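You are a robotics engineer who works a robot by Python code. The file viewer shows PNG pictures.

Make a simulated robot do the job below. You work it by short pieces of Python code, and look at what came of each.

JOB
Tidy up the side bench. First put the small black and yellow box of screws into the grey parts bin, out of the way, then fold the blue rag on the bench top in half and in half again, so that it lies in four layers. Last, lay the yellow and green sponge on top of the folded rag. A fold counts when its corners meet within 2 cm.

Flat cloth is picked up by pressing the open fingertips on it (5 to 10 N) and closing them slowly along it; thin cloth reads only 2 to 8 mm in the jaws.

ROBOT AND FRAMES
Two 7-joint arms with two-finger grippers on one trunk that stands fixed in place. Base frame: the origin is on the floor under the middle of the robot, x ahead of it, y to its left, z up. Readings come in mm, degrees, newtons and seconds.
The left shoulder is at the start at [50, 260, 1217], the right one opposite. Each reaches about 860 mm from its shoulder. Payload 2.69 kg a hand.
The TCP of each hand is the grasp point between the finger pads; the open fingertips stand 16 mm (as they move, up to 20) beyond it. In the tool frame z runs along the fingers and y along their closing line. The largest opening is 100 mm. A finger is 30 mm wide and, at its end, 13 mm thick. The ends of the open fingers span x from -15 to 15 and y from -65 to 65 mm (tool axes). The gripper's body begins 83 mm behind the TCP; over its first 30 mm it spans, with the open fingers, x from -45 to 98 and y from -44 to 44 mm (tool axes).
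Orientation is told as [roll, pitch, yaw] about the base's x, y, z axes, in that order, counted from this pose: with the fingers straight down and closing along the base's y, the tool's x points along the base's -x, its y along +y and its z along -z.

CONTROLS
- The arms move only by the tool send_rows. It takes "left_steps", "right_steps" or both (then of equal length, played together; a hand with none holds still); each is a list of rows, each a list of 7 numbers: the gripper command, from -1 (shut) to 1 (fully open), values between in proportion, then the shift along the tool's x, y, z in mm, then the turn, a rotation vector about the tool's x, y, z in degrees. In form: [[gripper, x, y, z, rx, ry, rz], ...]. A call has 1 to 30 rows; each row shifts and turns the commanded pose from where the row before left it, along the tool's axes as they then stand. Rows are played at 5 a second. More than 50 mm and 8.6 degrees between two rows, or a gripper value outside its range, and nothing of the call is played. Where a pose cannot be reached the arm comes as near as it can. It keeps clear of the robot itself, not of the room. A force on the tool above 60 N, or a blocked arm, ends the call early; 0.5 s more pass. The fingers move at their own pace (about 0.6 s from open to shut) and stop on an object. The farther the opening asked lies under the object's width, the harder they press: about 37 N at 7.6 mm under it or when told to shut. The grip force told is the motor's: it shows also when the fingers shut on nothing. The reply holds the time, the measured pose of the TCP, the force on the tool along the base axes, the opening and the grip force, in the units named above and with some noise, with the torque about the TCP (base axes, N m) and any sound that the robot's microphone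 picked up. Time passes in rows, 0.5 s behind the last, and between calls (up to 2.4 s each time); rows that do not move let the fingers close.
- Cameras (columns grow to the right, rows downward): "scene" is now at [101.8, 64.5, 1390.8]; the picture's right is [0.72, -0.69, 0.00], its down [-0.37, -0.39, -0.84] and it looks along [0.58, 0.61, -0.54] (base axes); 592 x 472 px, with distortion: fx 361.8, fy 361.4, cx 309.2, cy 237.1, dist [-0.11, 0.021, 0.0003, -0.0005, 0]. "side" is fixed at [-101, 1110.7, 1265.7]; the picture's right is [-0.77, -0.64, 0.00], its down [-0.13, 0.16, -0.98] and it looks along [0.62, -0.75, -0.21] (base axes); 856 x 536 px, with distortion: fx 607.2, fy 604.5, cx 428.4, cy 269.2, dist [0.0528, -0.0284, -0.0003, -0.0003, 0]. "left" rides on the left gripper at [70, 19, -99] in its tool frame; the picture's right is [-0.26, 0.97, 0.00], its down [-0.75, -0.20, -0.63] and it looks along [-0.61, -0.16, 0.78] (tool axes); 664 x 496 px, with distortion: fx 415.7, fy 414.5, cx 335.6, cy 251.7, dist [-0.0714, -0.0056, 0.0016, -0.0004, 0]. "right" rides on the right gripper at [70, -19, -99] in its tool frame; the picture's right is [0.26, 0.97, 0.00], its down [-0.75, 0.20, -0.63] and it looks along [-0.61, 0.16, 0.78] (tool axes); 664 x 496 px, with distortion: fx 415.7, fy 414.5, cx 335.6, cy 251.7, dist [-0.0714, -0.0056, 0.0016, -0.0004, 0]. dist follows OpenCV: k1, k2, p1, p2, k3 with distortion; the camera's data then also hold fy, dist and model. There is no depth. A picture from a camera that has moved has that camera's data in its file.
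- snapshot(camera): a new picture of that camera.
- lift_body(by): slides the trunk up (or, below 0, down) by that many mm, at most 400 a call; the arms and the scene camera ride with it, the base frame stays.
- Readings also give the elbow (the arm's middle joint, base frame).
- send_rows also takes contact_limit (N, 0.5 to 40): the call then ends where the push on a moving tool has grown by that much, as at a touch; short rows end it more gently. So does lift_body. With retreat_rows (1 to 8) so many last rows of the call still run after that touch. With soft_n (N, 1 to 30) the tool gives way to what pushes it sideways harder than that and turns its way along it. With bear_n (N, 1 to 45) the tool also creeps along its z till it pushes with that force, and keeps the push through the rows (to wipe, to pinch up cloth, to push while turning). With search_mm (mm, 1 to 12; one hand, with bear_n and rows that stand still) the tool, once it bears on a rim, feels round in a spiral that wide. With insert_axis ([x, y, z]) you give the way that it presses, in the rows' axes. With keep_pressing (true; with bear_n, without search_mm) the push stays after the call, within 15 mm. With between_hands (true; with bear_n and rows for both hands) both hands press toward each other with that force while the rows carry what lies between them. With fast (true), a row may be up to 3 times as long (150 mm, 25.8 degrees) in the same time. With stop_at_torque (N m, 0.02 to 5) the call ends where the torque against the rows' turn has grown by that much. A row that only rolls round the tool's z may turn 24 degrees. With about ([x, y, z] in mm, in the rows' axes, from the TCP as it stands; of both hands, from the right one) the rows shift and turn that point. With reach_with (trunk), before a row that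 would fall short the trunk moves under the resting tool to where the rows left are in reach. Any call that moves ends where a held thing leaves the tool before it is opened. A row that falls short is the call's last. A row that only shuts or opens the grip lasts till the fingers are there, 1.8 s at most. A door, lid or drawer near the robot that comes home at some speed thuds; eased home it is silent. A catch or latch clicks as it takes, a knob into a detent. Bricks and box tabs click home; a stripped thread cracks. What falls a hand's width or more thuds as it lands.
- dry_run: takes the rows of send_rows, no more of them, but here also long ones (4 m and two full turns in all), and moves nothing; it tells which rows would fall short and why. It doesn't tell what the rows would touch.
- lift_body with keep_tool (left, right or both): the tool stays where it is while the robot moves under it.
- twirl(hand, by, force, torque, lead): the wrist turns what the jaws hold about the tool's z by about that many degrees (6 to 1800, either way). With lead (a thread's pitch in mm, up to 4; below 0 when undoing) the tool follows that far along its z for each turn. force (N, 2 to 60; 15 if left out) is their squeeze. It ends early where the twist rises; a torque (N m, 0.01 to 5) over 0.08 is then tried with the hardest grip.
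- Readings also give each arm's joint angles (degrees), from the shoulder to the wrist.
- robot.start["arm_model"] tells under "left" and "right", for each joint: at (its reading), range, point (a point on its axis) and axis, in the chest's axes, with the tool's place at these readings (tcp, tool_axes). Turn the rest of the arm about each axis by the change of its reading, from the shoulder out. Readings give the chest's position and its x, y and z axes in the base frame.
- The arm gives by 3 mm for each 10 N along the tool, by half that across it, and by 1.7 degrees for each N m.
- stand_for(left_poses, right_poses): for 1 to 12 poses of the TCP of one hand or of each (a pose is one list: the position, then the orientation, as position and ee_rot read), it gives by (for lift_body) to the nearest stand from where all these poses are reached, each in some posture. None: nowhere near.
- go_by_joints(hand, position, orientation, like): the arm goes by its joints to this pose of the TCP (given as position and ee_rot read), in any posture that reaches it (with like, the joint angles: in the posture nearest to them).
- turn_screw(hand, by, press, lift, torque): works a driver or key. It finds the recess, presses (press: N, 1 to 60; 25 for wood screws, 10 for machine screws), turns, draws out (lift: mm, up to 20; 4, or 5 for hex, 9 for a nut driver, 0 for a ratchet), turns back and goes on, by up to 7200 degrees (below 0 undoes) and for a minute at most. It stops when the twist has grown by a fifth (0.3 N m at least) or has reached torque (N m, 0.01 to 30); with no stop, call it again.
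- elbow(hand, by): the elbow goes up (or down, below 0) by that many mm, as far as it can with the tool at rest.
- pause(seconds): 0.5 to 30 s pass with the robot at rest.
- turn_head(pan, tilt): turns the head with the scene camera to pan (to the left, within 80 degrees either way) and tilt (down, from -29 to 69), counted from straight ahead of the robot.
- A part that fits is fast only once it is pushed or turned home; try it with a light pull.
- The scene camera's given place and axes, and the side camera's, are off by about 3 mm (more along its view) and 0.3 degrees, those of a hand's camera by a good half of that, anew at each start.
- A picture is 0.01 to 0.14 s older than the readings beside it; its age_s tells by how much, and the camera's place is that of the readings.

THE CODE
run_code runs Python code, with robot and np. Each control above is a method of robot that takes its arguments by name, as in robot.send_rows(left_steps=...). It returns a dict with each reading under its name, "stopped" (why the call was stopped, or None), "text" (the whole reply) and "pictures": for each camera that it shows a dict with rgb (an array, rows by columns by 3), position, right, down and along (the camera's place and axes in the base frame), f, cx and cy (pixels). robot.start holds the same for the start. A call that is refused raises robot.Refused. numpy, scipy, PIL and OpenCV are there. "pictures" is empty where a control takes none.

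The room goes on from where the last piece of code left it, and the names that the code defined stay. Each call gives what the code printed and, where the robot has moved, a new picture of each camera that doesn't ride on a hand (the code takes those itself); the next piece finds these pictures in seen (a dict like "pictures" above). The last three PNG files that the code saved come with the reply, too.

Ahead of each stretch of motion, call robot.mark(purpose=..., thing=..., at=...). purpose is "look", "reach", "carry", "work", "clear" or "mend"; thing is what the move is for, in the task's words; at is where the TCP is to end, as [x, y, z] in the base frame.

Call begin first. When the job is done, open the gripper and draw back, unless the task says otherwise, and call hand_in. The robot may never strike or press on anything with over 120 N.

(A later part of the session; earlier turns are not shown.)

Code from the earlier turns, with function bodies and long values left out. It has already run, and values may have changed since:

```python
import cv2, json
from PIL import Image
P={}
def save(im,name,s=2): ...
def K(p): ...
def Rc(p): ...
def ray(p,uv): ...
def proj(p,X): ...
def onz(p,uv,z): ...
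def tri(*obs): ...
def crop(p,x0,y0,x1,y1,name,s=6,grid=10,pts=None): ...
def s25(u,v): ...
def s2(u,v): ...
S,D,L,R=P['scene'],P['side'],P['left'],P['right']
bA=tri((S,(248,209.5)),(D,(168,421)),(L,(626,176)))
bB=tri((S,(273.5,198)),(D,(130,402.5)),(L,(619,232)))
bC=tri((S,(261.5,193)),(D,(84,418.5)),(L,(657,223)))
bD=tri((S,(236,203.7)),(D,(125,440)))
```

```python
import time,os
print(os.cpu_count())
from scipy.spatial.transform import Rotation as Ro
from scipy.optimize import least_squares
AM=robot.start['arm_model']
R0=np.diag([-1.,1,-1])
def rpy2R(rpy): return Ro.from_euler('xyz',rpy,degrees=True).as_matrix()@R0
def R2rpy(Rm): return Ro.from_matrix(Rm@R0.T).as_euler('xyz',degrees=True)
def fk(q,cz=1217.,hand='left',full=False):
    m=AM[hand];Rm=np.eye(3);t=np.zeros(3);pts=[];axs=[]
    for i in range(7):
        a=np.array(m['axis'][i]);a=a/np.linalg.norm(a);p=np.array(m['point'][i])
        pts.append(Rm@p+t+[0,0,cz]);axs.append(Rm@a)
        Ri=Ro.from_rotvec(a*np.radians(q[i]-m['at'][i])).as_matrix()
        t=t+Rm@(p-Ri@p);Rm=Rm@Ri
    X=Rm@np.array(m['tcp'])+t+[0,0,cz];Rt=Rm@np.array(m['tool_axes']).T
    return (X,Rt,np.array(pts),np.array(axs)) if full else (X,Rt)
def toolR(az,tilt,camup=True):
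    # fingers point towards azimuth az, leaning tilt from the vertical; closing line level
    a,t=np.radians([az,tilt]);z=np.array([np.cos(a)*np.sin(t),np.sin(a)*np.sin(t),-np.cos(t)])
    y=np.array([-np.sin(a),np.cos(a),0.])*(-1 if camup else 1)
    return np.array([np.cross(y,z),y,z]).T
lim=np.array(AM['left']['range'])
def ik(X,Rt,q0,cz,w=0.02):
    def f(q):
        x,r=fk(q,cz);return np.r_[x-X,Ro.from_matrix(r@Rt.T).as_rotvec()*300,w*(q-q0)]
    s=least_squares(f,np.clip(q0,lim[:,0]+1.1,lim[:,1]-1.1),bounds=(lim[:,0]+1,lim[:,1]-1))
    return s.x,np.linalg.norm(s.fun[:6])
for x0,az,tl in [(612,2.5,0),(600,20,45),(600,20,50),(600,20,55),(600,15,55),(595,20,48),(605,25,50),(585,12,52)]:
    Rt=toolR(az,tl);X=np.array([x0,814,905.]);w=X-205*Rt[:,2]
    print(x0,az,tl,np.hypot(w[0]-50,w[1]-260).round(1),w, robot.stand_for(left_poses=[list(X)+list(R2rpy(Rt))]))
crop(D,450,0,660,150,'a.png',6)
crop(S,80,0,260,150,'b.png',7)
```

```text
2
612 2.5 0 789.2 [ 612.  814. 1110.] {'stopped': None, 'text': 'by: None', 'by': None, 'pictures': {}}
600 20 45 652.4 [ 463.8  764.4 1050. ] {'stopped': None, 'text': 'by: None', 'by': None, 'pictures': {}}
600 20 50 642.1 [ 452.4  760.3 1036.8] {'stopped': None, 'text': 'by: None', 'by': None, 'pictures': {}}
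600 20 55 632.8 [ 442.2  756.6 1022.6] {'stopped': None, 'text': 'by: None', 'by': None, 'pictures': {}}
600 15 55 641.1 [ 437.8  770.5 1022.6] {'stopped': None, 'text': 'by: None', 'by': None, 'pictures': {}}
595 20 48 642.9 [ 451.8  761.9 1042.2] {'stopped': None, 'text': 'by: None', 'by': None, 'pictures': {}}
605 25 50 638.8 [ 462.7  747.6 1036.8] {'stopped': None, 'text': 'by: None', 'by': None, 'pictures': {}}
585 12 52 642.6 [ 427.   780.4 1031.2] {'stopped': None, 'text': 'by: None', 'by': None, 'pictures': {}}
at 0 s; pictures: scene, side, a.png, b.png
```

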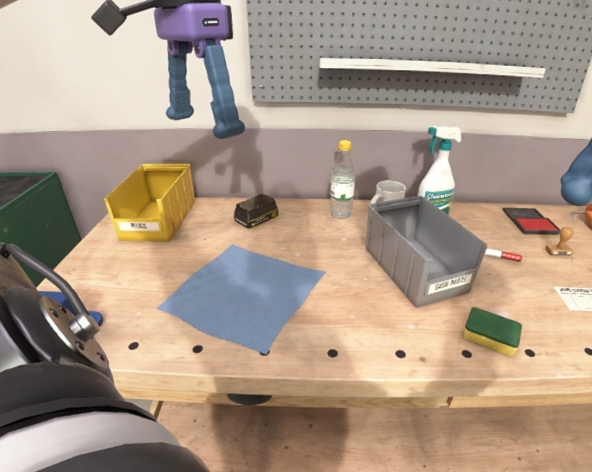

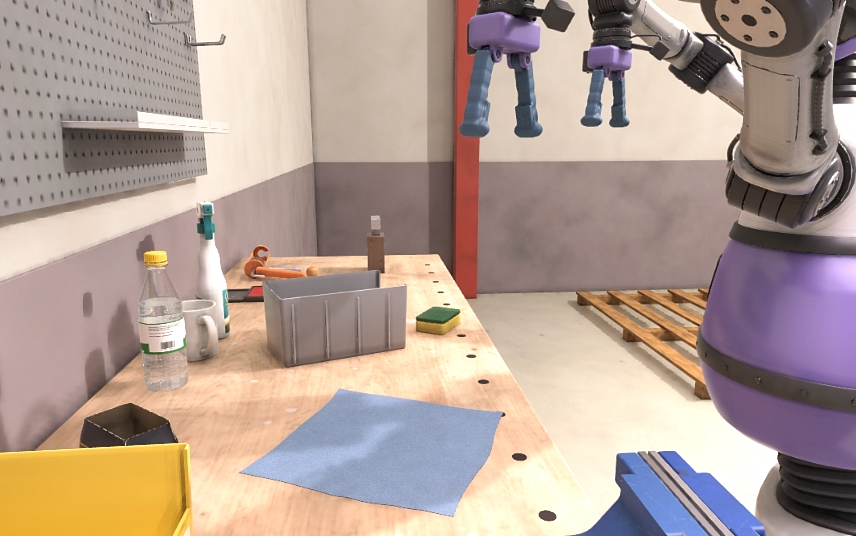

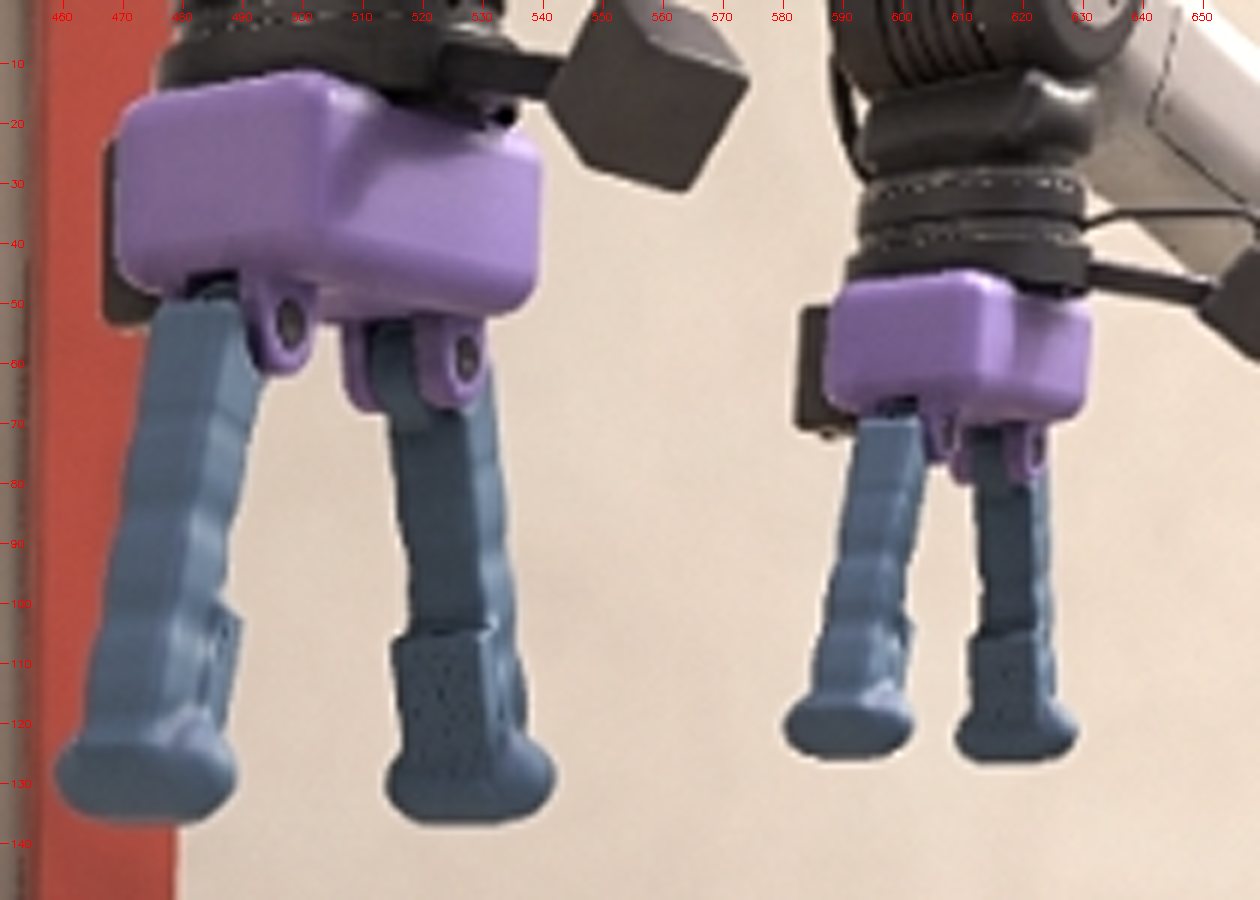

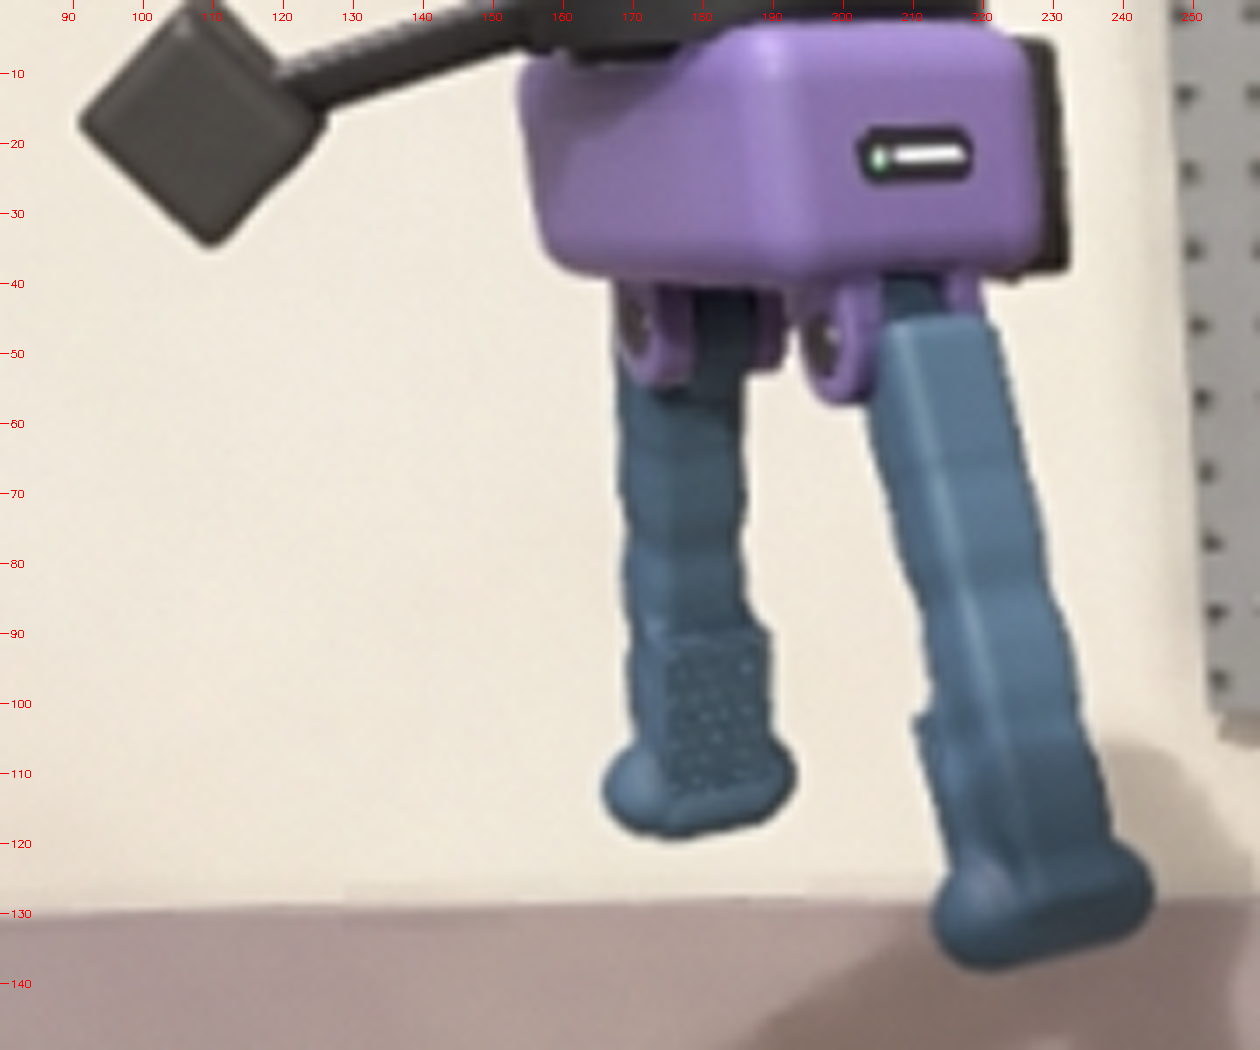

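```python
def sf(X,Rt): return robot.stand_for(left_poses=[[float(v) for v in list(X)+list(R2rpy(Rt))]])['by']
for cu in (True,False):
  for x0,az,tl in [(600,20,55),(600,20,60),(600,30,55),(600,45,50),(600,45,60),(600,45,75),(560,20,55),(520,20,55)]:
    Rt=toolR(az,tl,cu);X=np.array([x0,814,905.]);w=X-205*Rt[:,2]
    print(cu,x0,az,tl,np.hypot(w[0]-50,w[1]-260).round(1),R2rpy(Rt), sf(X,Rt))
for d in (560,580,600,620,630,640,650):
    print(d,[sf([50+d*.8,260+d*.6,900],toolR(37,0,cu)) for cu in (True,False)])
def rowto(X0,Ra,X1,Rb,g=1):
    return [float(g)]+[float(v) for v in Ra.T@(np.array(X1)-X0)]+[float(v) for v in np.degrees(Ro.from_matrix(Ra.T@Rb).as_rotvec())]
st=robot.start
Xc=np.array(st['left_position']);Rcur=rpy2R(st['left_ee_rot'])
print(robot.dry_run(left_steps=[rowto(Xc,Rcur,[600,814,905],toolR(20,55,True))])['text'])
print(robot.dry_run(left_steps=[rowto(Xc,Rcur,[600,814,1080],toolR(20,55,True))])['text'])
print(robot.dry_run(left_steps=[rowto(Xc,Rcur,[600,814,1080],toolR(20,55,False))])['text'])
```

```text
True 600 20 55 632.8 [   0.   55. -160.] None
True 600 20 60 624.6 [   0.   60. -160.] None
True 600 30 55 620.2 [  -0.   55. -150.] None
True 600 45 50 623.6 [   0.   50. -135.] None
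True 600 45 60 603.1 [  -0.   60. -135.] -200.0
True 600 45 75 582.6 [   0.   75. -135.] -200.0
True 560 20 55 608.8 [   0.   55. -160.] -200.0
True 520 20 55 586.6 [   0.   55. -160.] -200.0
False 600 20 55 632.8 [ -0. -55.  20.] None
False 600 20 60 624.6 [  0. -60.  20.] None
False 600 30 55 620.2 [  0. -55.  30.] None
False 600 45 50 623.6 [  0. -50.  45.] None
False 600 45 60 603.1 [  0. -60.  45.] -200.0
False 600 45 75 582.6 [ -0. -75.  45.] -200.0
False 560 20 55 608.8 [ -0. -55.  20.] -200.0
False 520 20 55 586.6 [ -0. -55.  20.] -200.0
560 [-100.0, -100.0]
580 [-100.0, -100.0]
600 [-100.0, -100.0]
620 [None, None]
630 [None, None]
640 [None, None]
650 [None, None]
left hand would fall short: row 1 (row 1: joint 1 at its end (1 is at the shoulder); short by 70.0 mm and 19.0 degrees; the last pose is in reach with the trunk moved by -50.0 mm; with reach_with the robot looks for a place from which the rows are in reach)
left hand would fall short: row 1 (row 1: joint 1, 7 at its end (1 is at the shoulder); short by 28.0 mm and 9.0 degrees; another posture of the arm reaches the last pose; with reach_with the robot looks for a place from which the rows are in reach)
left hand would fall short: row 1 (row 1: joint 1, 5 at its end (1 is at the shoulder); short by 5.0 mm and 1.0 degrees; another posture of the arm reaches the last pose; with reach_with the robot looks for a place from which the rows are in reach)
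at 0 s; pictures: scene, side
```

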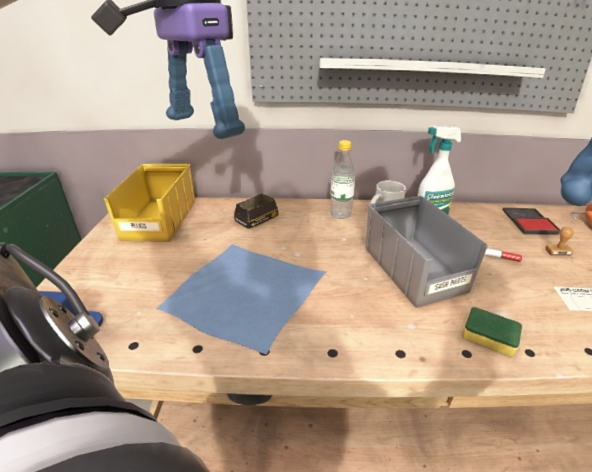

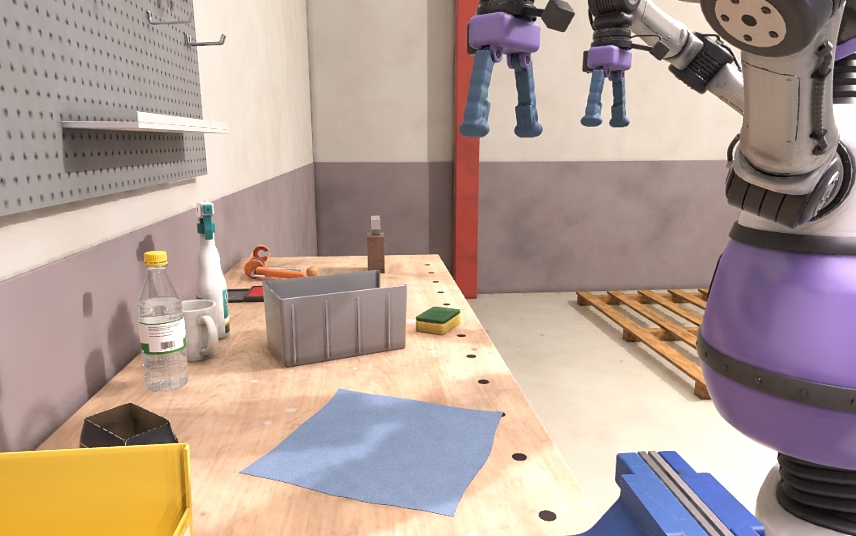

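```python
# accurate hole centres + rag corners for a bundle adjustment
def avg(cam,n=6):
    ps=[robot.snapshot(camera=cam)['pictures'][cam] for _ in range(n)]
    p=dict(ps[0]);p['rgb']=np.mean([q['rgb'] for q in ps],0).round().astype(np.uint8)
    for k in ('position','right','down','along'): p[k]=np.mean([q[k] for q in ps],0)
    return p
S,D,L,R=[avg(c) for c in ('scene','side','left','right')]
def blob(p,uv,r=12,dark=True):
    u,v=int(round(uv[0])),int(round(uv[1]));g=p['rgb'][v-r:v+r+1,u-r:u+r+1].astype(float).mean(2)
    bg=np.median(np.r_[g[0],g[-1],g[:,0],g[:,-1]]);lo=g.min()
    w=np.clip((bg-g)/(bg-lo),0,1);m=(w>0.3).astype(np.uint8)
    n,lab=cv2.connectedComponents(m);k=lab[np.unravel_index(np.argmin(g+1.5*np.hypot(*np.mgrid[-r:r+1,-r:r+1])),g.shape)]
    w=w*(cv2.dilate((lab==k).astype(np.uint8),np.ones((3,3))))
    yy,xx=np.mgrid[-r:r+1,-r:r+1];return (u+(w*xx).sum()/w.sum(),v+(w*yy).sum()/w.sum())
cams={'S':S,'D':D,'L':L,'R':R}
h0=np.array([422.1,338.6,880]);dh=np.array([85.4,-85.4,0])
vis={-3:'S',-2:'SD',0:'SDLR',1:'SDLR',2:'SDR',3:'SR',5:'DR',4:'DR'}
vis={-3:'SD',-2:'SD',0:'SDLR',1:'SDLR',2:'SDR',3:'SR',4:'DR',5:'DR'}
obs=[]
for k,cs in vis.items():
    o={}
    for c in cs:
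        uv=proj(cams[c],h0+k*dh)[0]; b=blob(cams[c],uv,r=11 if c!='D' or k<1 else 6); o[c]=b
        print(k,c,uv,np.array(b))
    obs.append((o,True))
crop(S,150,235,335,362,'a.png',7)
crop(D,230,380,520,525,'b.png',5)
crop(L,280,0,600,220,'c.png',4)
```

```text
-3 S [132.8 347.8] [133.1 345.5]
-3 D [547.2 517.2] [547.  515.3]
-2 S [197.1 350.6] [197.3 348.7]
-2 D [519.1 457.5] [518.9 456.5]
0 S [332.8 354. ] [332.2 353. ]
0 D [483.4 381.4] [483.1 381.3]
0 L [256.  134.6] [256.3 134.1]
0 R [551.9 118.5] [549.6 117.7]
1 S [401.2 354.4] [400.1 353.7]
1 D [471.2 355.6] [470.8 355.8]
1 L [222.3 203.8] [223.  202.8]
1 R [466.1 158.7] [464.4 157.7]
2 S [467.8 353.8] [466.4 353.5]
2 D [461.5 334.8] [460.9 335.1]
2 R [387.7 195.6] [386.5 194.6]
3 S [531.5 352.5] [529.4 352.6]
3 R [317.5 229. ] [316.7 227.8]
4 D [446.7 303.4] [446.  303.9]
4 R [255.2 258.7] [254.7 257.4]
5 D [441.  291.2] [440.2 291.8]
5 R [200.1 285.2] [199.8 283.8]
at 0 s; pictures: a.png, b.png, c.png
```

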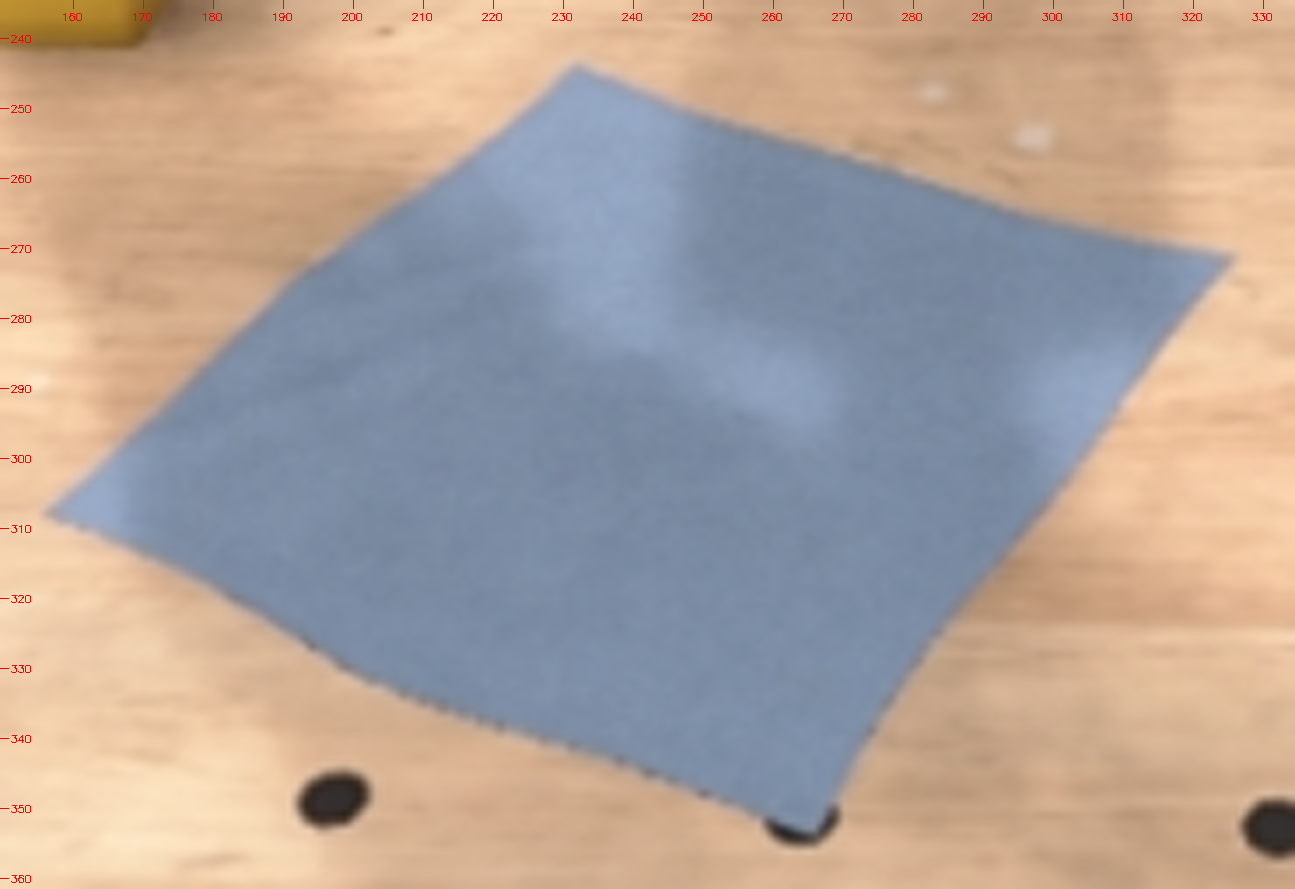

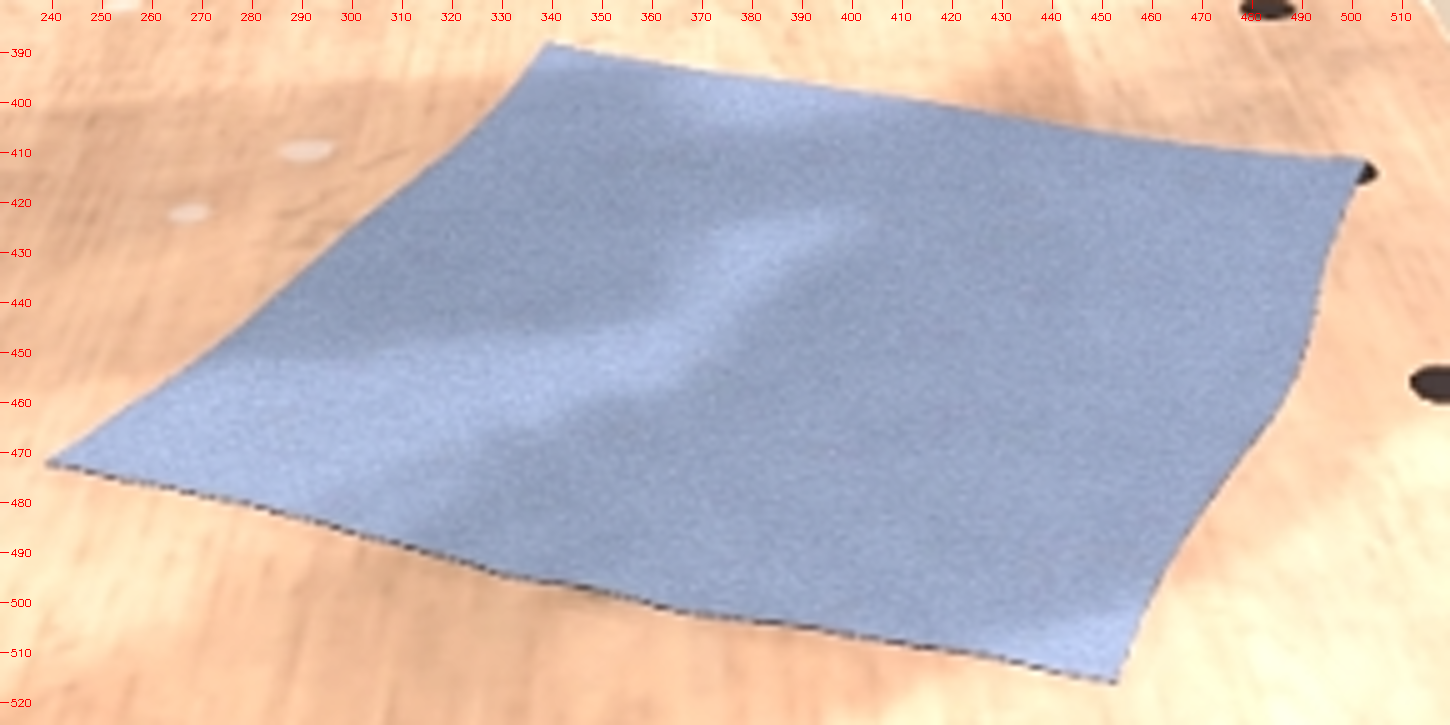

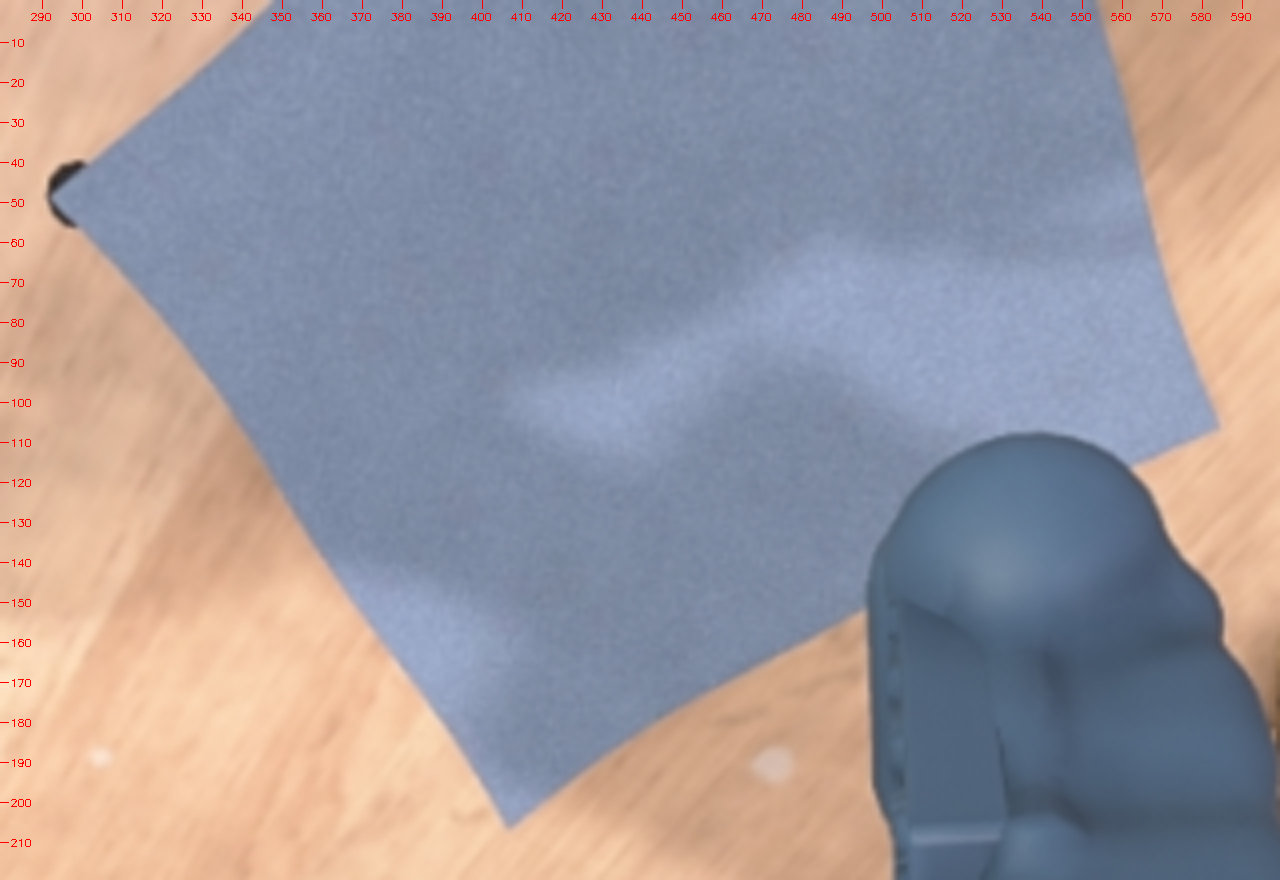

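```python
named={}
named['N']=({'S':(266,354.3),'D':(503.3,411),'L':(292.3,48.8),'R':(635.5,73)},False)
named['Rr']=({'S':(326.5,271.3),'D':(339,387.7),'L':(407,206.8),'R':(585,237.5)},False)
named['F']=({'S':(232,243.3),'D':(238,472.3),'L':(585,106.3)},False)
named['Lf']=({'S':(155.5,307.7),'D':(453,516.3)},False)
named['w1']=({'S':(297.2,254.2),'D':(291,409.5),'L':(472.7,190.7),'R':(631,248)},True)
named['w2']=({'S':(282.7,247.7),'D':(267.5,422)},True)
named['w3']=({'S':(411.3,326.3),'D':(433,350.7),'L':(256,237.3),'R':(458,203.3)},True)
named['bA']=({'S':(248,209.5),'D':(168,421),'L':(626,176)},False)
named['bB']=({'S':(273.5,198),'D':(130,402.5),'L':(619,232)},False)
named['bC']=({'S':(261.5,193),'D':(84,418.5),'L':(657,223)},False)
named['bD']=({'S':(236,203.7),'D':(125,440)},False)
named['FL']=({'S':(425,259.5),'D':(406,285),'L':(269,315)},False)
named['BL']=({'S':(368.5,204),'D':(281,299),'L':(433,332)},False)
named['FR']=({'S':(486.5,245),'D':(379,270),'L':(263.5,377)},False)
named['BR']=({'S':(421,195.5),'D':(262,281),'L':(407,390)},False)
allobs=obs+list(named.values())
def adj(p,d):
    q=dict(p);Rm=Rc(p);U,_,Vt=np.linalg.svd(Rm);Rm=U@Vt
    Rn=Ro.from_rotvec(np.radians(d[3:])).as_matrix()@Rm
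    q['position']=np.array(p['position'])+Rm.T@d[:3];q['right'],q['down'],q['along']=Rn;return q
X0=np.array([tri(*[(cams[c],uv) for c,uv in o.items()])[0] for o,_ in allobs])
def res(v):
    cs={c:adj(cams[c],v[6*i:6*i+6]) for i,c in enumerate('SDLR')};zb=v[24];X=v[25:].reshape(-1,3);r=[]
    for i,c in enumerate('SDLR'):
        k=1 if i<2 else .6
        r+=list(v[6*i:6*i+6]/(k*np.array([2,2,4,.2,.2,.2])))
    for j,((o,flat),x) in enumerate(zip(allobs,X)):
        sg=0.25 if j<len(obs) else (0.5 if j<len(obs)+7 else 1.0)
        for c,uv in o.items(): r+=list((proj(cs[c],x)[0]-uv)/sg)
        if flat: r.append((x[2]-zb)/0.2)
    return np.array(r)
sol=least_squares(res,np.r_[np.zeros(24),880,X0.ravel()],loss='soft_l1')
np.set_printoptions(precision=2)
print(sol.x[:24].reshape(4,6),sol.x[24],np.sqrt(np.mean(sol.fun**2)))
DA={c:sol.x[6*i:6*i+6] for i,c in enumerate(['scene','side','left','right'])}
np.set_printoptions(precision=1)
PT=dict(zip(named,sol.x[25:].reshape(-1,3)[len(obs):]))
for k,v in PT.items(): print(k,v)
Sa,Da,La,Ra=[adj(p,DA[c]) for p,c in zip((S,D,L,R),['scene','side','left','right'])]
zb=sol.x[24]
print([onz(Sa,uv,zb) for uv in [(248,228),(278,214.5),(234,219.5)]],[onz(La,uv,zb) for uv in [(602,153.5),(650,142)]])
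def onplane(p,uv,X0,n):
    o,d=ray(p,uv);return o+d*((X0-o)@n)/(d@n)
ax=(PT['BL']+PT['BR']-PT['FL']-PT['FR']);ax[2]=0;ax/=np.linalg.norm(ax)
print('bin az',np.degrees(np.arctan2(ax[1],ax[0])),(PT['BL']+PT['BR']+PT['FL']+PT['FR'])/4)
print('lip',[onplane(Sa,uv,PT['FL'],ax) for uv in [(428,280.5),(475.5,268.5),(432.5,258.5),(425,259.5),(481,243)]])
print('inner floor back corner',onz(Sa,(413,237),zb+4), 'back ledge',onplane(Sa,(418,204),PT['BL']-ax*8,ax))
print('vise',[onz(Da,uv,z) for uv in [(617,453),(675,451)] for z in (950,1000)], [onz(Sa,uv,z) for uv in [(100,314),] for z in (950,1000)])
```

```text
[[-0.21  0.95 -0.49  0.23 -0.07  0.37]
 [-1.05  1.69 -0.84 -0.05 -0.14 -0.04]
 [-1.15  0.51 -1.11  0.01  0.02  0.01]
 [ 0.65  0.29 -0.05 -0.01 -0.09  0.03]] 878.758816802887 0.37678200569928166
N [335.1 413.8 879.8]
Rr [580.9 506.4 880.2]
F [487.4 749.4 880.2]
Lf [240.4 657.7 879.8]
w1 [578.6 601.7 878.8]
w2 [571.1 647.7 878.8]
w3 [577.6 275.5 878.8]
bA [569.4 785.5 933.2]
bB [659.6 788.8 933.7]
bC [658.7 843.4 932.3]
bD [565.6 838.  932.3]
FL [ 622.1  297.5 1003.3]
BL [ 716.9  507.  1002.8]
FR [ 752.7  237.1 1004.6]
BR [ 851.3  449.  1003.3]
[array([563. , 785.4, 878.8]), array([670.8, 787.7, 878.8]), array([561.1, 850.9, 878.8])] [array([562.4, 779.8, 878.8]), array([559.8, 845.9, 878.8])]
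bin az 65.33929549750178 [ 735.7  372.6 1003.5]
lip [array([637.6, 290.3, 949. ]), array([744. , 241.5, 948.5]), array([ 635.9,  291.1, 1002. ]), array([ 620.5,  298.2, 1003.7]), array([ 737.6,  244.4, 1012.7])]
inner floor back corner [848.4 447.4 882.8] back ledge [835.4 443.7 986.4]
vise [array([113.9, 548.8, 950. ]), array([  79.7,  638.5, 1000. ]), array([ 70.4, 506.5, 950. ]), array([  43.1,  602.9, 1000. ])] [array([140.3, 627.4, 950. ]), array([ 135.8,  563.4, 1000. ])]
at 0 s; pictures: none, as the robot has not moved
```

```python
rng=np.random.default_rng(0)
def allik(X,Rt,cz,n=60):
    out=[]
    for _ in range(n):
        q0=rng.uniform(lim[:,0],lim[:,1]);q,e=ik(np.array(X,float),Rt,q0,cz,w=0.001)
        if e<0.5: out.append(q)
    return out
cz=1087
binF=(PT['FL']+PT['FR'])/2;binF[2]=0
Xbin=binF+ax*132+[0,0,908]
print(Xbin)
for nm,X,Rt in [('grasp',[600,814,904],toolR(20,50)),('bin',Xbin,toolR(65.3,50))]:
    sols=allik(X,Rt,cz);print(nm,len(sols))
    sols.sort(key=lambda q:(q[5]>0,q[2]))
    for q in sols: print(q.round(0),'elbow',fk(q,cz,full=True)[2][3].round(0))
```

```text
[742.5 387.2 908. ]
grasp 36
[  94.   61. -125.   24.  149.  -34.  142.] elbow [ 224.  541. 1086.]
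[ 80.  63. -83.  24. 113. -39. 149.] elbow [ 217.  544. 1061.]
[ 79.  63. -78.  24. 109. -40. 150.] elbow [ 217.  544. 1058.]
[ 77.  62. -71.  24. 103. -41. 150.] elbow [ 217.  543. 1054.]
[ 71.  61. -52.  24.  89. -44. 151.] elbow [ 219.  541. 1043.]
[ 64.  55. -10.  24.  55. -51. 147.] elbow [ 233.  527. 1020.]
[ 64.  53.  -4.  24.  50. -52. 147.] elbow [ 236.  524. 1018.]
[ 64.  53.  -2.  24.  48. -53. 146.] elbow [ 238.  523. 1017.]
[ 64.  50.  11.  24.  36. -55. 143.] elbow [ 246.  516. 1014.]
[ 68.  45.  38.  24.  10. -57. 136.] elbow [ 266.  500. 1016.]
[ 70.  43.  48.  24.   1. -57. 134.] elbow [ 273.  495. 1021.]
[ 71.  42.  52.  24.  -4. -57. 132.] elbow [ 276.  493. 1023.]
[ 87.  39. 102.  24. -55. -51. 119.] elbow [ 292.  485. 1068.]
[ 89.  40. 110.  24. -65. -49. 118.] elbow [ 290.  487. 1077.]
[ 91.  41. 115.  24. -70. -48. 117.] elbow [ 289.  488. 1081.]
[ 94.  42. 125.  24. -82. -46. 116.] elbow [ 286.  492. 1090.]
[  98.   45.  146.   24. -106.  -41.  117.] elbow [ 274.  503. 1103.]
[  98.   59. -146.   24.   -9.   33.  -44.] elbow [ 231.  536. 1097.]
[  96.   60. -136.   24.  -20.   34.  -41.] elbow [ 227.  539. 1092.]
[ 80.  63. -81.  24. -69.  40. -31.] elbow [ 217.  544. 1060.]
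[ 79.  63. -78.  24. -71.  40. -30.] elbow [ 217.  544. 1059.]
[ 74.  62. -63.  24. -82.  42. -29.] elbow [ 217.  543. 1049.]
[ 70.  60. -47.  24. -95.  45. -29.] elbow [ 220.  540. 1039.]
[  64.   52.    4.   24. -137.   54.  -35.] elbow [ 241.  520. 1015.]
[  64.   51.    7.   24. -140.   54.  -36.] elbow [ 244.  518. 1014.]
[  64.   50.   14.   24. -146.   55.  -37.] elbow [ 248.  514. 1013.]
[  64.   49.   15.   24. -147.   55.  -37.] elbow [ 249.  514. 1013.]
[  65.   49.   18.   24. -150.   55.  -38.] elbow [ 251.  512. 1013.]
[  66.   46.   30.   24. -161.   57.  -41.] elbow [ 259.  505. 1014.]
[ 77.  40.  72.  24. 156.  56. -54.] elbow [ 286.  486. 1038.]
[ 79.  40.  77.  24. 151.  56. -55.] elbow [ 288.  485. 1043.]
[ 80.  39.  82.  24. 146.  55. -56.] elbow [ 290.  484. 1048.]
[ 90.  40. 112.  24. 114.  49. -62.] elbow [ 290.  487. 1078.]
[ 94.  42. 127.  24.  97.  45. -64.] elbow [ 285.  493. 1091.]
[ 96.  43. 135.  24.  87.  43. -64.] elbow [ 281.  497. 1097.]
[ 97.  44. 139.  24.  82.  42. -64.] elbow [ 278.  499. 1100.]
bin 46
[ 101.    9. -145.   37.   88.  -69.  -82.] elbow [ 375.  302. 1132.]
[  99.   12. -135.   37.   79.  -72.  -82.] elbow [ 374.  313. 1122.]
[  93.   15. -114.   37.   59.  -79.  -85.] elbow [ 373.  330. 1096.]
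[  93.   16. -113.   37.   58.  -79.  -85.] elbow [ 373.  331. 1094.]
[ 83.  17. -83.  37.  32. -85. -92.] elbow [ 370.  336. 1053.]
[ 83.  17. -81.  37.  30. -86. -92.] elbow [ 370.  336. 1050.]
[ 80.  16. -72.  37.  23. -87. -94.] elbow [ 369.  333. 1038.]
[ 79.  16. -69.  37.  20. -87. -95.] elbow [ 368.  332. 1034.]
[ 77.  15. -60.  37.  11. -88. -98.] elbow [ 367.  326. 1021.]
[  70.    9.  -32.   37.  -14.  -88. -107.] elbow [364. 299. 992.]
[  68.    2.  -12.   37.  -35.  -85. -113.] elbow [363. 269. 980.]
[  68.   -6.   15.   37.  -60.  -78. -119.] elbow [362. 229. 982.]
[  82.  -19.   78.   37. -120.  -59. -120.] elbow [ 365.  169. 1046.]
[  97.   13. -128.   37. -108.   74.   97.] elbow [ 374.  320. 1113.]
[  97.   13. -128.   37. -108.   75.   97.] elbow [ 374.  320. 1113.]
[  96.   14. -126.   37. -110.   75.   97.] elbow [ 374.  321. 1112.]
[  95.   14. -122.   37. -113.   76.   96.] elbow [ 374.  325. 1106.]
[  92.   16. -112.   37. -122.   79.   95.] elbow [ 373.  331. 1094.]
[  92.   16. -111.   37. -123.   79.   95.] elbow [ 373.  332. 1092.]
[  82.   17.  -78.   37. -152.   86.   87.] elbow [ 369.  335. 1046.]
[  78.   15.  -66.   37. -163.   88.   84.] elbow [ 368.  330. 1030.]
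[ 70.   8. -30.  37. 163.  88.  72.] elbow [364. 295. 990.]
[ 67.   0.  -6.  37. 140.  84.  65.] elbow [362. 261. 979.]
[ 68.  -6.  14.  37. 121.  79.  61.] elbow [362. 230. 981.]
[ 68.  -6.  14.  37. 121.  79.  61.] elbow [362. 230. 981.]
[ 72. -14.  43.  37.  93.  69.  58.] elbow [ 363.  192. 1003.]
[ 75. -16.  52.  37.  85.  66.  58.] elbow [ 363.  184. 1013.]
[ 76. -17.  56.  37.  81.  65.  58.] elbow [ 363.  181. 1018.]
[ 76. -17.  57.  37.  80.  65.  58.] elbow [ 363.  180. 1019.]
[ 77. -17.  60.  37.  78.  64.  58.] elbow [ 364.  178. 1022.]
[ 77. -18.  62.  37.  75.  63.  58.] elbow [ 364.  176. 1026.]
[ 79. -19.  68.  37.  70.  62.  59.] elbow [ 364.  173. 1034.]
[ 79. -19.  68.  37.  69.  62.  59.] elbow [ 364.  173. 1034.]
[ 80. -19.  73.  37.  65.  60.  60.] elbow [ 365.  171. 1039.]
[ 84. -20.  85.  37.  53.  57.  62.] elbow [ 366.  168. 1056.]
[ 85. -20.  87.  37.  51.  57.  62.] elbow [ 366.  168. 1059.]
[ 87. -20.  94.  37.  44.  55.  64.] elbow [ 367.  168. 1068.]
[ 88. -20.  97.  37.  40.  54.  65.] elbow [ 367.  168. 1073.]
[ 88. -20.  98.  37.  39.  54.  65.] elbow [ 367.  168. 1075.]
[ 96. -17. 123.  37.  11.  51.  74.] elbow [ 370.  180. 1108.]
[ 99. -14. 138.  37.  -6.  51.  80.] elbow [ 372.  193. 1124.]
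[100. -13. 140.  37.  -9.  51.  81.] elbow [ 372.  196. 1126.]
[101. -12. 146.  37. -15.  51.  83.] elbow [ 372.  202. 1131.]
[101. -12. 146.  37. -16.  51.  83.] elbow [ 372.  203. 1132.]
[101. -12. 146.  37. -16.  51.  83.] elbow [ 372.  203. 1132.]
[101. -12. 146.  37. -16.  51.  83.] elbow [ 372.  203. 1132.]
at 0 s; pictures: none, as the robot has not moved
```

```python
Xs,Rs=np.array([310.5,472.2,1284.8]),rpy2R([-0.05,-0.05,-0.05])
def tt(X): return Rs.T@(X-Xs)
for nm,o in [('piv+',((Sa,(170.5,45.5)),(Da,(498,53)),(La,s2(1100,881)))),('piv-',((Sa,(197,48.5)),(Da,(527.3,58.7)),(La,s2(247,972)))),
  ('pad+ top near',((Sa,(175,91)),(Da,(490,103)),(La,(508,209)))),
  ('pad- top near',((Sa,(210,102)),(Da,(529,105)),(La,s2(337,594)))),
  ('tip+',((Sa,(172,112.5)),(Da,(482,129)),(La,(536,146)))),('tip-',((Sa,(221,130)),(Da,(535.5,129)),(La,s2(297,466))))]:
    X,e=tri(*o);print(nm,tt(X),e)
q0=np.array(st['left_joint angles'])
czg=1087
Rg=toolR(20,50);Xg=np.array([600,814,904.])
Xpre=Xg-Rg[:,2]*70+[0,0,45]
qp,e=ik(Xpre,Rg,np.array([96,60,-125,40,-20,34,-41.]),czg,w=0.05);print(qp,e,Xpre)
for s in np.linspace(0,1,11):
    X,Rt,pts,_=fk(q0+(qp-q0)*s,1217,full=True);print(round(s,1),X,'z',Rt[:,2].round(1),'elb',pts[3],'wr',pts[5], X[0]+X[1])
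```

```text
piv+ [ 11.7  31.6 -75.2] [0.8, 0.3, 0.7]
piv- [ 11.8 -32.8 -74.8] [0.4, 0.3, 0.6]
pad+ top near [ 10.   42.8 -21.4] [1.3, 0.8, 0.7]
pad- top near [  8.8 -44.3 -22.2] [1.5, 0.9, 2.2]
tip+ [10.4 59.5  7.2] [0.5, 1.4, 1.2]
tip- [ 10.1 -60.9   6.7] [0.5, 0.6, 0.4]
[ 128.2   77.4 -134.8   53.6  -70.8   39.3  -11.2] 0.1946376136749705 [549.6 795.7 994. ]
0.0 [ 310.6  472.  1284.2] z [-0. -0. -1.] elb [  14.1  540.1 1388.9] wr [ 310.9  472.  1489.2] 782.596988365337
0.1 [ 357.4  582.3 1275.1] z [ 0.3  0.2 -0.9] elb [  -5.1  554.9 1355.8] wr [ 295.4  547.7 1467.4] 939.6864449567186
0.2 [ 380.7  695.1 1270.1] z [ 0.5  0.4 -0.8] elb [ -13.7  567.3 1321. ] wr [ 284.3  611.7 1430.7] 1075.8453494198898
0.3 [ 391.8  788.5 1267.3] z [ 0.5  0.6 -0.6] elb [ -11.9  577.  1287.5] wr [ 281.9  661.1 1384.5] 1180.2758671920972
0.4 [ 407.3  848.7 1267.4] z [ 0.6  0.7 -0.3] elb [  -0.8  584.  1258.4] wr [ 289.8  695.2 1335.6] 1256.0487269667094
0.5 [ 439.   870.7 1268.7] z [ 0.6  0.8 -0.1] elb [  17.6  588.5 1236. ] wr [ 306.9  715.5 1290.7] 1309.702444027011
0.6 [ 486.8  856.9 1264.2] z [0.8 0.6 0. ] elb [  40.9  590.4 1222.1] wr [ 330.1  725.2 1255. ] 1343.747229026656
0.7 [ 538.6  819.3 1244.5] z [0.9 0.4 0.1] elb [  66.3  590.2 1217.7] wr [ 355.2  728.6 1232.2] 1357.918592922113
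0.8 [ 576.1  780.  1205.6] z [ 1.   0.2 -0.1] elb [  90.8  588.  1223. ] wr [ 378.2  730.3 1224.4] 1356.1904793296653
0.9 [ 583.   766.3 1157.1] z [ 0.9  0.2 -0.4] elb [ 111.6  584.2 1237.2] wr [ 395.   734.  1232.2] 1349.3188265162853
1.0 [ 549.7  795.8 1124. ] z [ 0.7  0.3 -0.6] elb [ 126.1  579.  1259. ] wr [ 402.1  742.2 1255.7] 1345.488513797363
at 0 s; pictures: none, as the robot has not moved
```

```python
from scipy.spatial import ConvexHull
def boxhull(c,yaw):
    pts=[]
    for z,a,b in [(0,54.5,33),(18,54.5,33),(54,46.5,27.5)]:
        for sx in (-1,1):
            for sy in (-1,1): pts.append([sx*a,sy*b,z])
    pts=Ro.from_euler('z',yaw,degrees=True).apply(pts)+c
    return ConvexHull(pts).equations,pts
def fingerpts(sg):
    P_=[];r_=[]
    for x in np.linspace(-7.5,7.5,4): P_.append([x,58.5*sg,7]);r_.append(8)
    for x in np.linspace(-10,10,5):
        for t in np.linspace(0,1,8): P_.append([x,(43.5+7*t)*sg,-22+27*t]);r_.append(0)
    for x in np.linspace(-9,9,5):
        for t in np.linspace(0,1,10): P_.append([x,(24+20*t)*sg,-70+48*t]);r_.append(0)
    return np.array(P_),np.array(r_)
FP=[fingerpts(1),fingerpts(-1)]
def clear(X,Rt,H):
    return [float((((p@Rt.T+X)@H[:,:3].T+H[:,3]).max(1)-r).min()) for p,r in FP]
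bc=np.array([614.5,814.8,879]);H,bp=boxhull(bc,2.5)
for az in (12,16,20,24,28):
  for tl in (46,50,54):
    Rt=toolR(az,tl);best=None
    for x0 in np.arange(580,620,2.):
        c=[(min(clear(np.array([x0,y0,903]),Rt,H)),y0) for y0 in np.arange(805,830,1.)];cl,y0=max(c)
        w=np.array([x0,y0,903])-205*Rt[:,2];d=np.hypot(w[0]-50,w[1]-260)
        if d<645: best=(x0,y0,round(cl,1),round(d,1))
    print(az,tl,best)
```

```text
12 46 None
12 50 (np.float64(580.0), np.float64(815.0), 10.6, np.float64(643.8))
12 54 (np.float64(590.0), np.float64(817.0), 8.1, np.float64(644.8))
16 46 None
16 50 (np.float64(588.0), np.float64(817.0), 9.0, np.float64(643.2))
16 54 (np.float64(598.0), np.float64(820.0), 6.5, np.float64(644.6))
20 46 (np.float64(586.0), np.float64(817.0), 8.7, np.float64(643.9))
20 50 (np.float64(596.0), np.float64(820.0), 6.7, np.float64(644.3))
20 54 (np.float64(604.0), np.float64(823.0), 4.2, np.float64(644.1))
24 46 (np.float64(594.0), np.float64(818.0), 6.0, np.float64(644.6))
24 50 (np.float64(604.0), np.float64(821.0), 3.2, np.float64(644.7))
24 54 (np.float64(612.0), np.float64(824.0), 0.9, np.float64(644.2))
28 46 (np.float64(598.0), np.float64(818.0), 3.9, np.float64(643.0))
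28 50 (np.float64(608.0), np.float64(822.0), 0.8, np.float64(643.6))
28 54 (np.float64(618.0), np.float64(826.0), -2.4, np.float64(645.0))
at 0 s; pictures: none, as the robot has not moved
```

```python
for zt in (915,921):
 for az in (20,24,28,32):
  for tl in (48,52,56):
    Rt=toolR(az,tl);best=None
    for x0 in np.arange(590,615,2.):
        c=[(min(clear(np.array([x0,y0,zt]),Rt,H)),y0) for y0 in np.arange(805,830,1.)];cl,y0=max(c)
        w=np.array([x0,y0,zt])-205*Rt[:,2];d=np.hypot(w[0]-50,w[1]-260)
        if d<645: best=(float(x0),float(y0),round(cl,1),round(float(d),1))
    print(zt,az,tl,best)
```

```text
915 20 48 (592.0, 818.0, 9.4, 644.2)
915 20 52 (600.0, 821.0, 7.7, 643.7)
915 20 56 (608.0, 824.0, 5.3, 643.9)
915 24 48 (598.0, 819.0, 7.2, 643.6)
915 24 52 (608.0, 822.0, 4.1, 644.0)
915 24 56 (614.0, 825.0, 2.5, 642.6)
915 28 48 (604.0, 820.0, 3.9, 643.9)
915 28 52 (614.0, 823.0, 1.3, 644.1)
915 28 56 (614.0, 824.0, 0.7, 637.0)
915 32 48 (608.0, 820.0, 1.8, 643.1)
915 32 52 (614.0, 822.0, -0.7, 639.8)
915 32 56 (614.0, 823.0, -0.5, 632.4)
921 20 48 (592.0, 818.0, 10.4, 644.2)
921 20 52 (600.0, 821.0, 8.6, 643.7)
921 20 56 (608.0, 824.0, 6.2, 643.9)
921 24 48 (598.0, 819.0, 8.1, 643.6)
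921 24 52 (608.0, 822.0, 5.4, 644.0)
921 24 56 (614.0, 825.0, 3.4, 642.6)
921 28 48 (604.0, 820.0, 5.3, 643.9)
921 28 52 (614.0, 823.0, 3.0, 644.1)
921 28 56 (614.0, 823.0, 2.4, 636.3)
921 32 48 (608.0, 820.0, 3.1, 643.1)
921 32 52 (614.0, 822.0, 1.0, 639.8)
921 32 56 (614.0, 822.0, 0.8, 631.7)
at 0 s; pictures: none, as the robot has not moved
```

```python
def fl(v): return [float(x) for x in v]
def show(r):
    for k in ['stopped','time','left_position','left_ee_rot','left_wrist_force','left_ft_torque','left_finger_gap','left_gripper_force','left_joint angles','left_elbow','chest position']:
        if k in r: print(k,r[k],end='; ')
    t=r['text']
    extra=[l for l in t.split('\n') if not l.startswith(('left_','right_','time','chest','trunk','head'))]
    print(extra)
Rg=toolR(22,54);Xg=np.array([608,823,918.])
Xpre=Xg-Rg[:,2]*70+[0,0,40]
qp,e=ik(Xpre,Rg,np.array([115,70,-130,45,-50,34,-21.]),1067,w=0.05);print(qp,e,Xpre,fk(qp,1067,full=True)[2][3])
robot.mark(purpose='reach',thing='small black and yellow box of screws',at=fl(Xg))
r=robot.go_by_joints(hand='left',position=fl(Xpre+[0,0,150]),orientation=fl(R2rpy(Rg)),like=fl(qp));show(r)
```

```text
[ 130.1   77.5 -134.2   54.1  -74.6   37.1   -7.6] 0.09560850065904093 [555.5 801.8 999.1] [ 124.4  579.  1111.5]
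stopped None; time 5.2; left_position [556.1, 801.4, 1148.8]; left_ee_rot [0.0, 53.7, -158.5]; left_wrist_force [0.6, -0.4, 0.0]; left_ft_torque [-0.01, -0.02, 0.0]; left_finger_gap 99.9; left_gripper_force 0.1; left_joint angles [124.3, 78.3, -125.9, 53.7, -77.2, 38.8, -7.8]; left_elbow [125.2, 581.7, 1253.5]; chest position [0.8, 0.2, 1220.1]; []
at 5 s; pictures: scene, side
```

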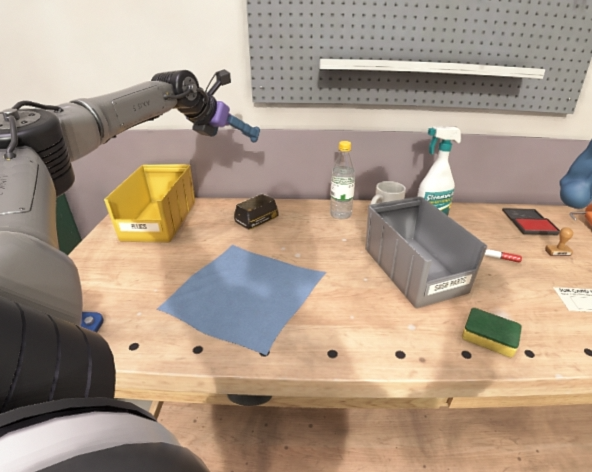

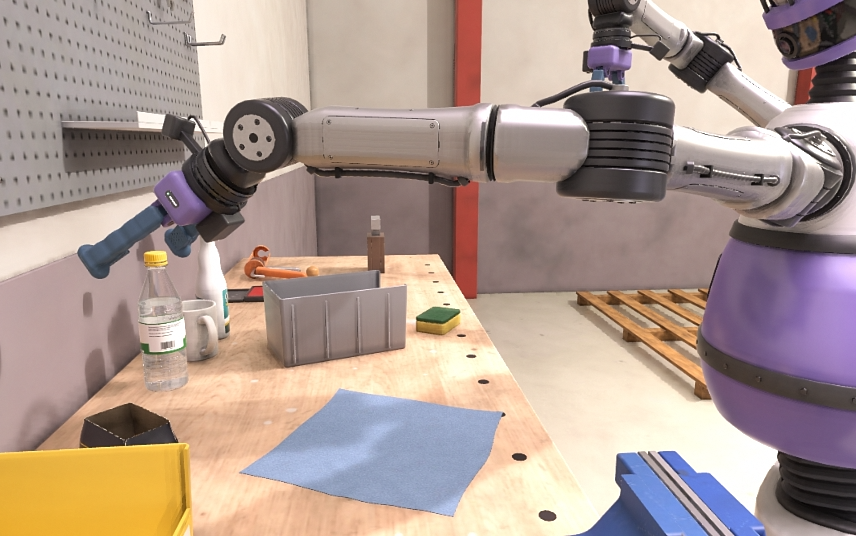

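```python
def snap(c,n=3): return adj(avg(c,n),DA[c])
L1=snap('left')
r=robot.lift_body(by=-150);show(r)
L2=snap('left')
def over(p,pts,name,s=2,lines=None):
    im=cv2.resize(p['rgb'],None,fx=s,fy=s,interpolation=cv2.INTER_CUBIC).copy()
    for u,v in proj(p,pts):
        if abs(u)<3000 and abs(v)<3000: cv2.circle(im,(int((u+.5)*s),int((v+.5)*s)),3,(255,0,255),-1)
    Image.fromarray(im).save(name)
over(L1,bp,'a.png');over(L2,bp,'b.png')
```

```text
stopped None; time 7.5; left_position [555.6, 801.8, 999.2]; left_ee_rot [0.1, 53.8, -158.4]; left_wrist_force [-0.1, 0.4, -0.2]; left_ft_torque [0.0, 0.02, -0.01]; left_finger_gap 99.9; left_gripper_force 0.1; left_joint angles [126.3, 78.1, -128.4, 53.8, -76.5, 38.5, -7.8]; left_elbow [123.1, 579.4, 1104.8]; chest position [-0.2, 0.4, 1067.0]; []
at 8 s; pictures: scene, side, a.png, b.png
```

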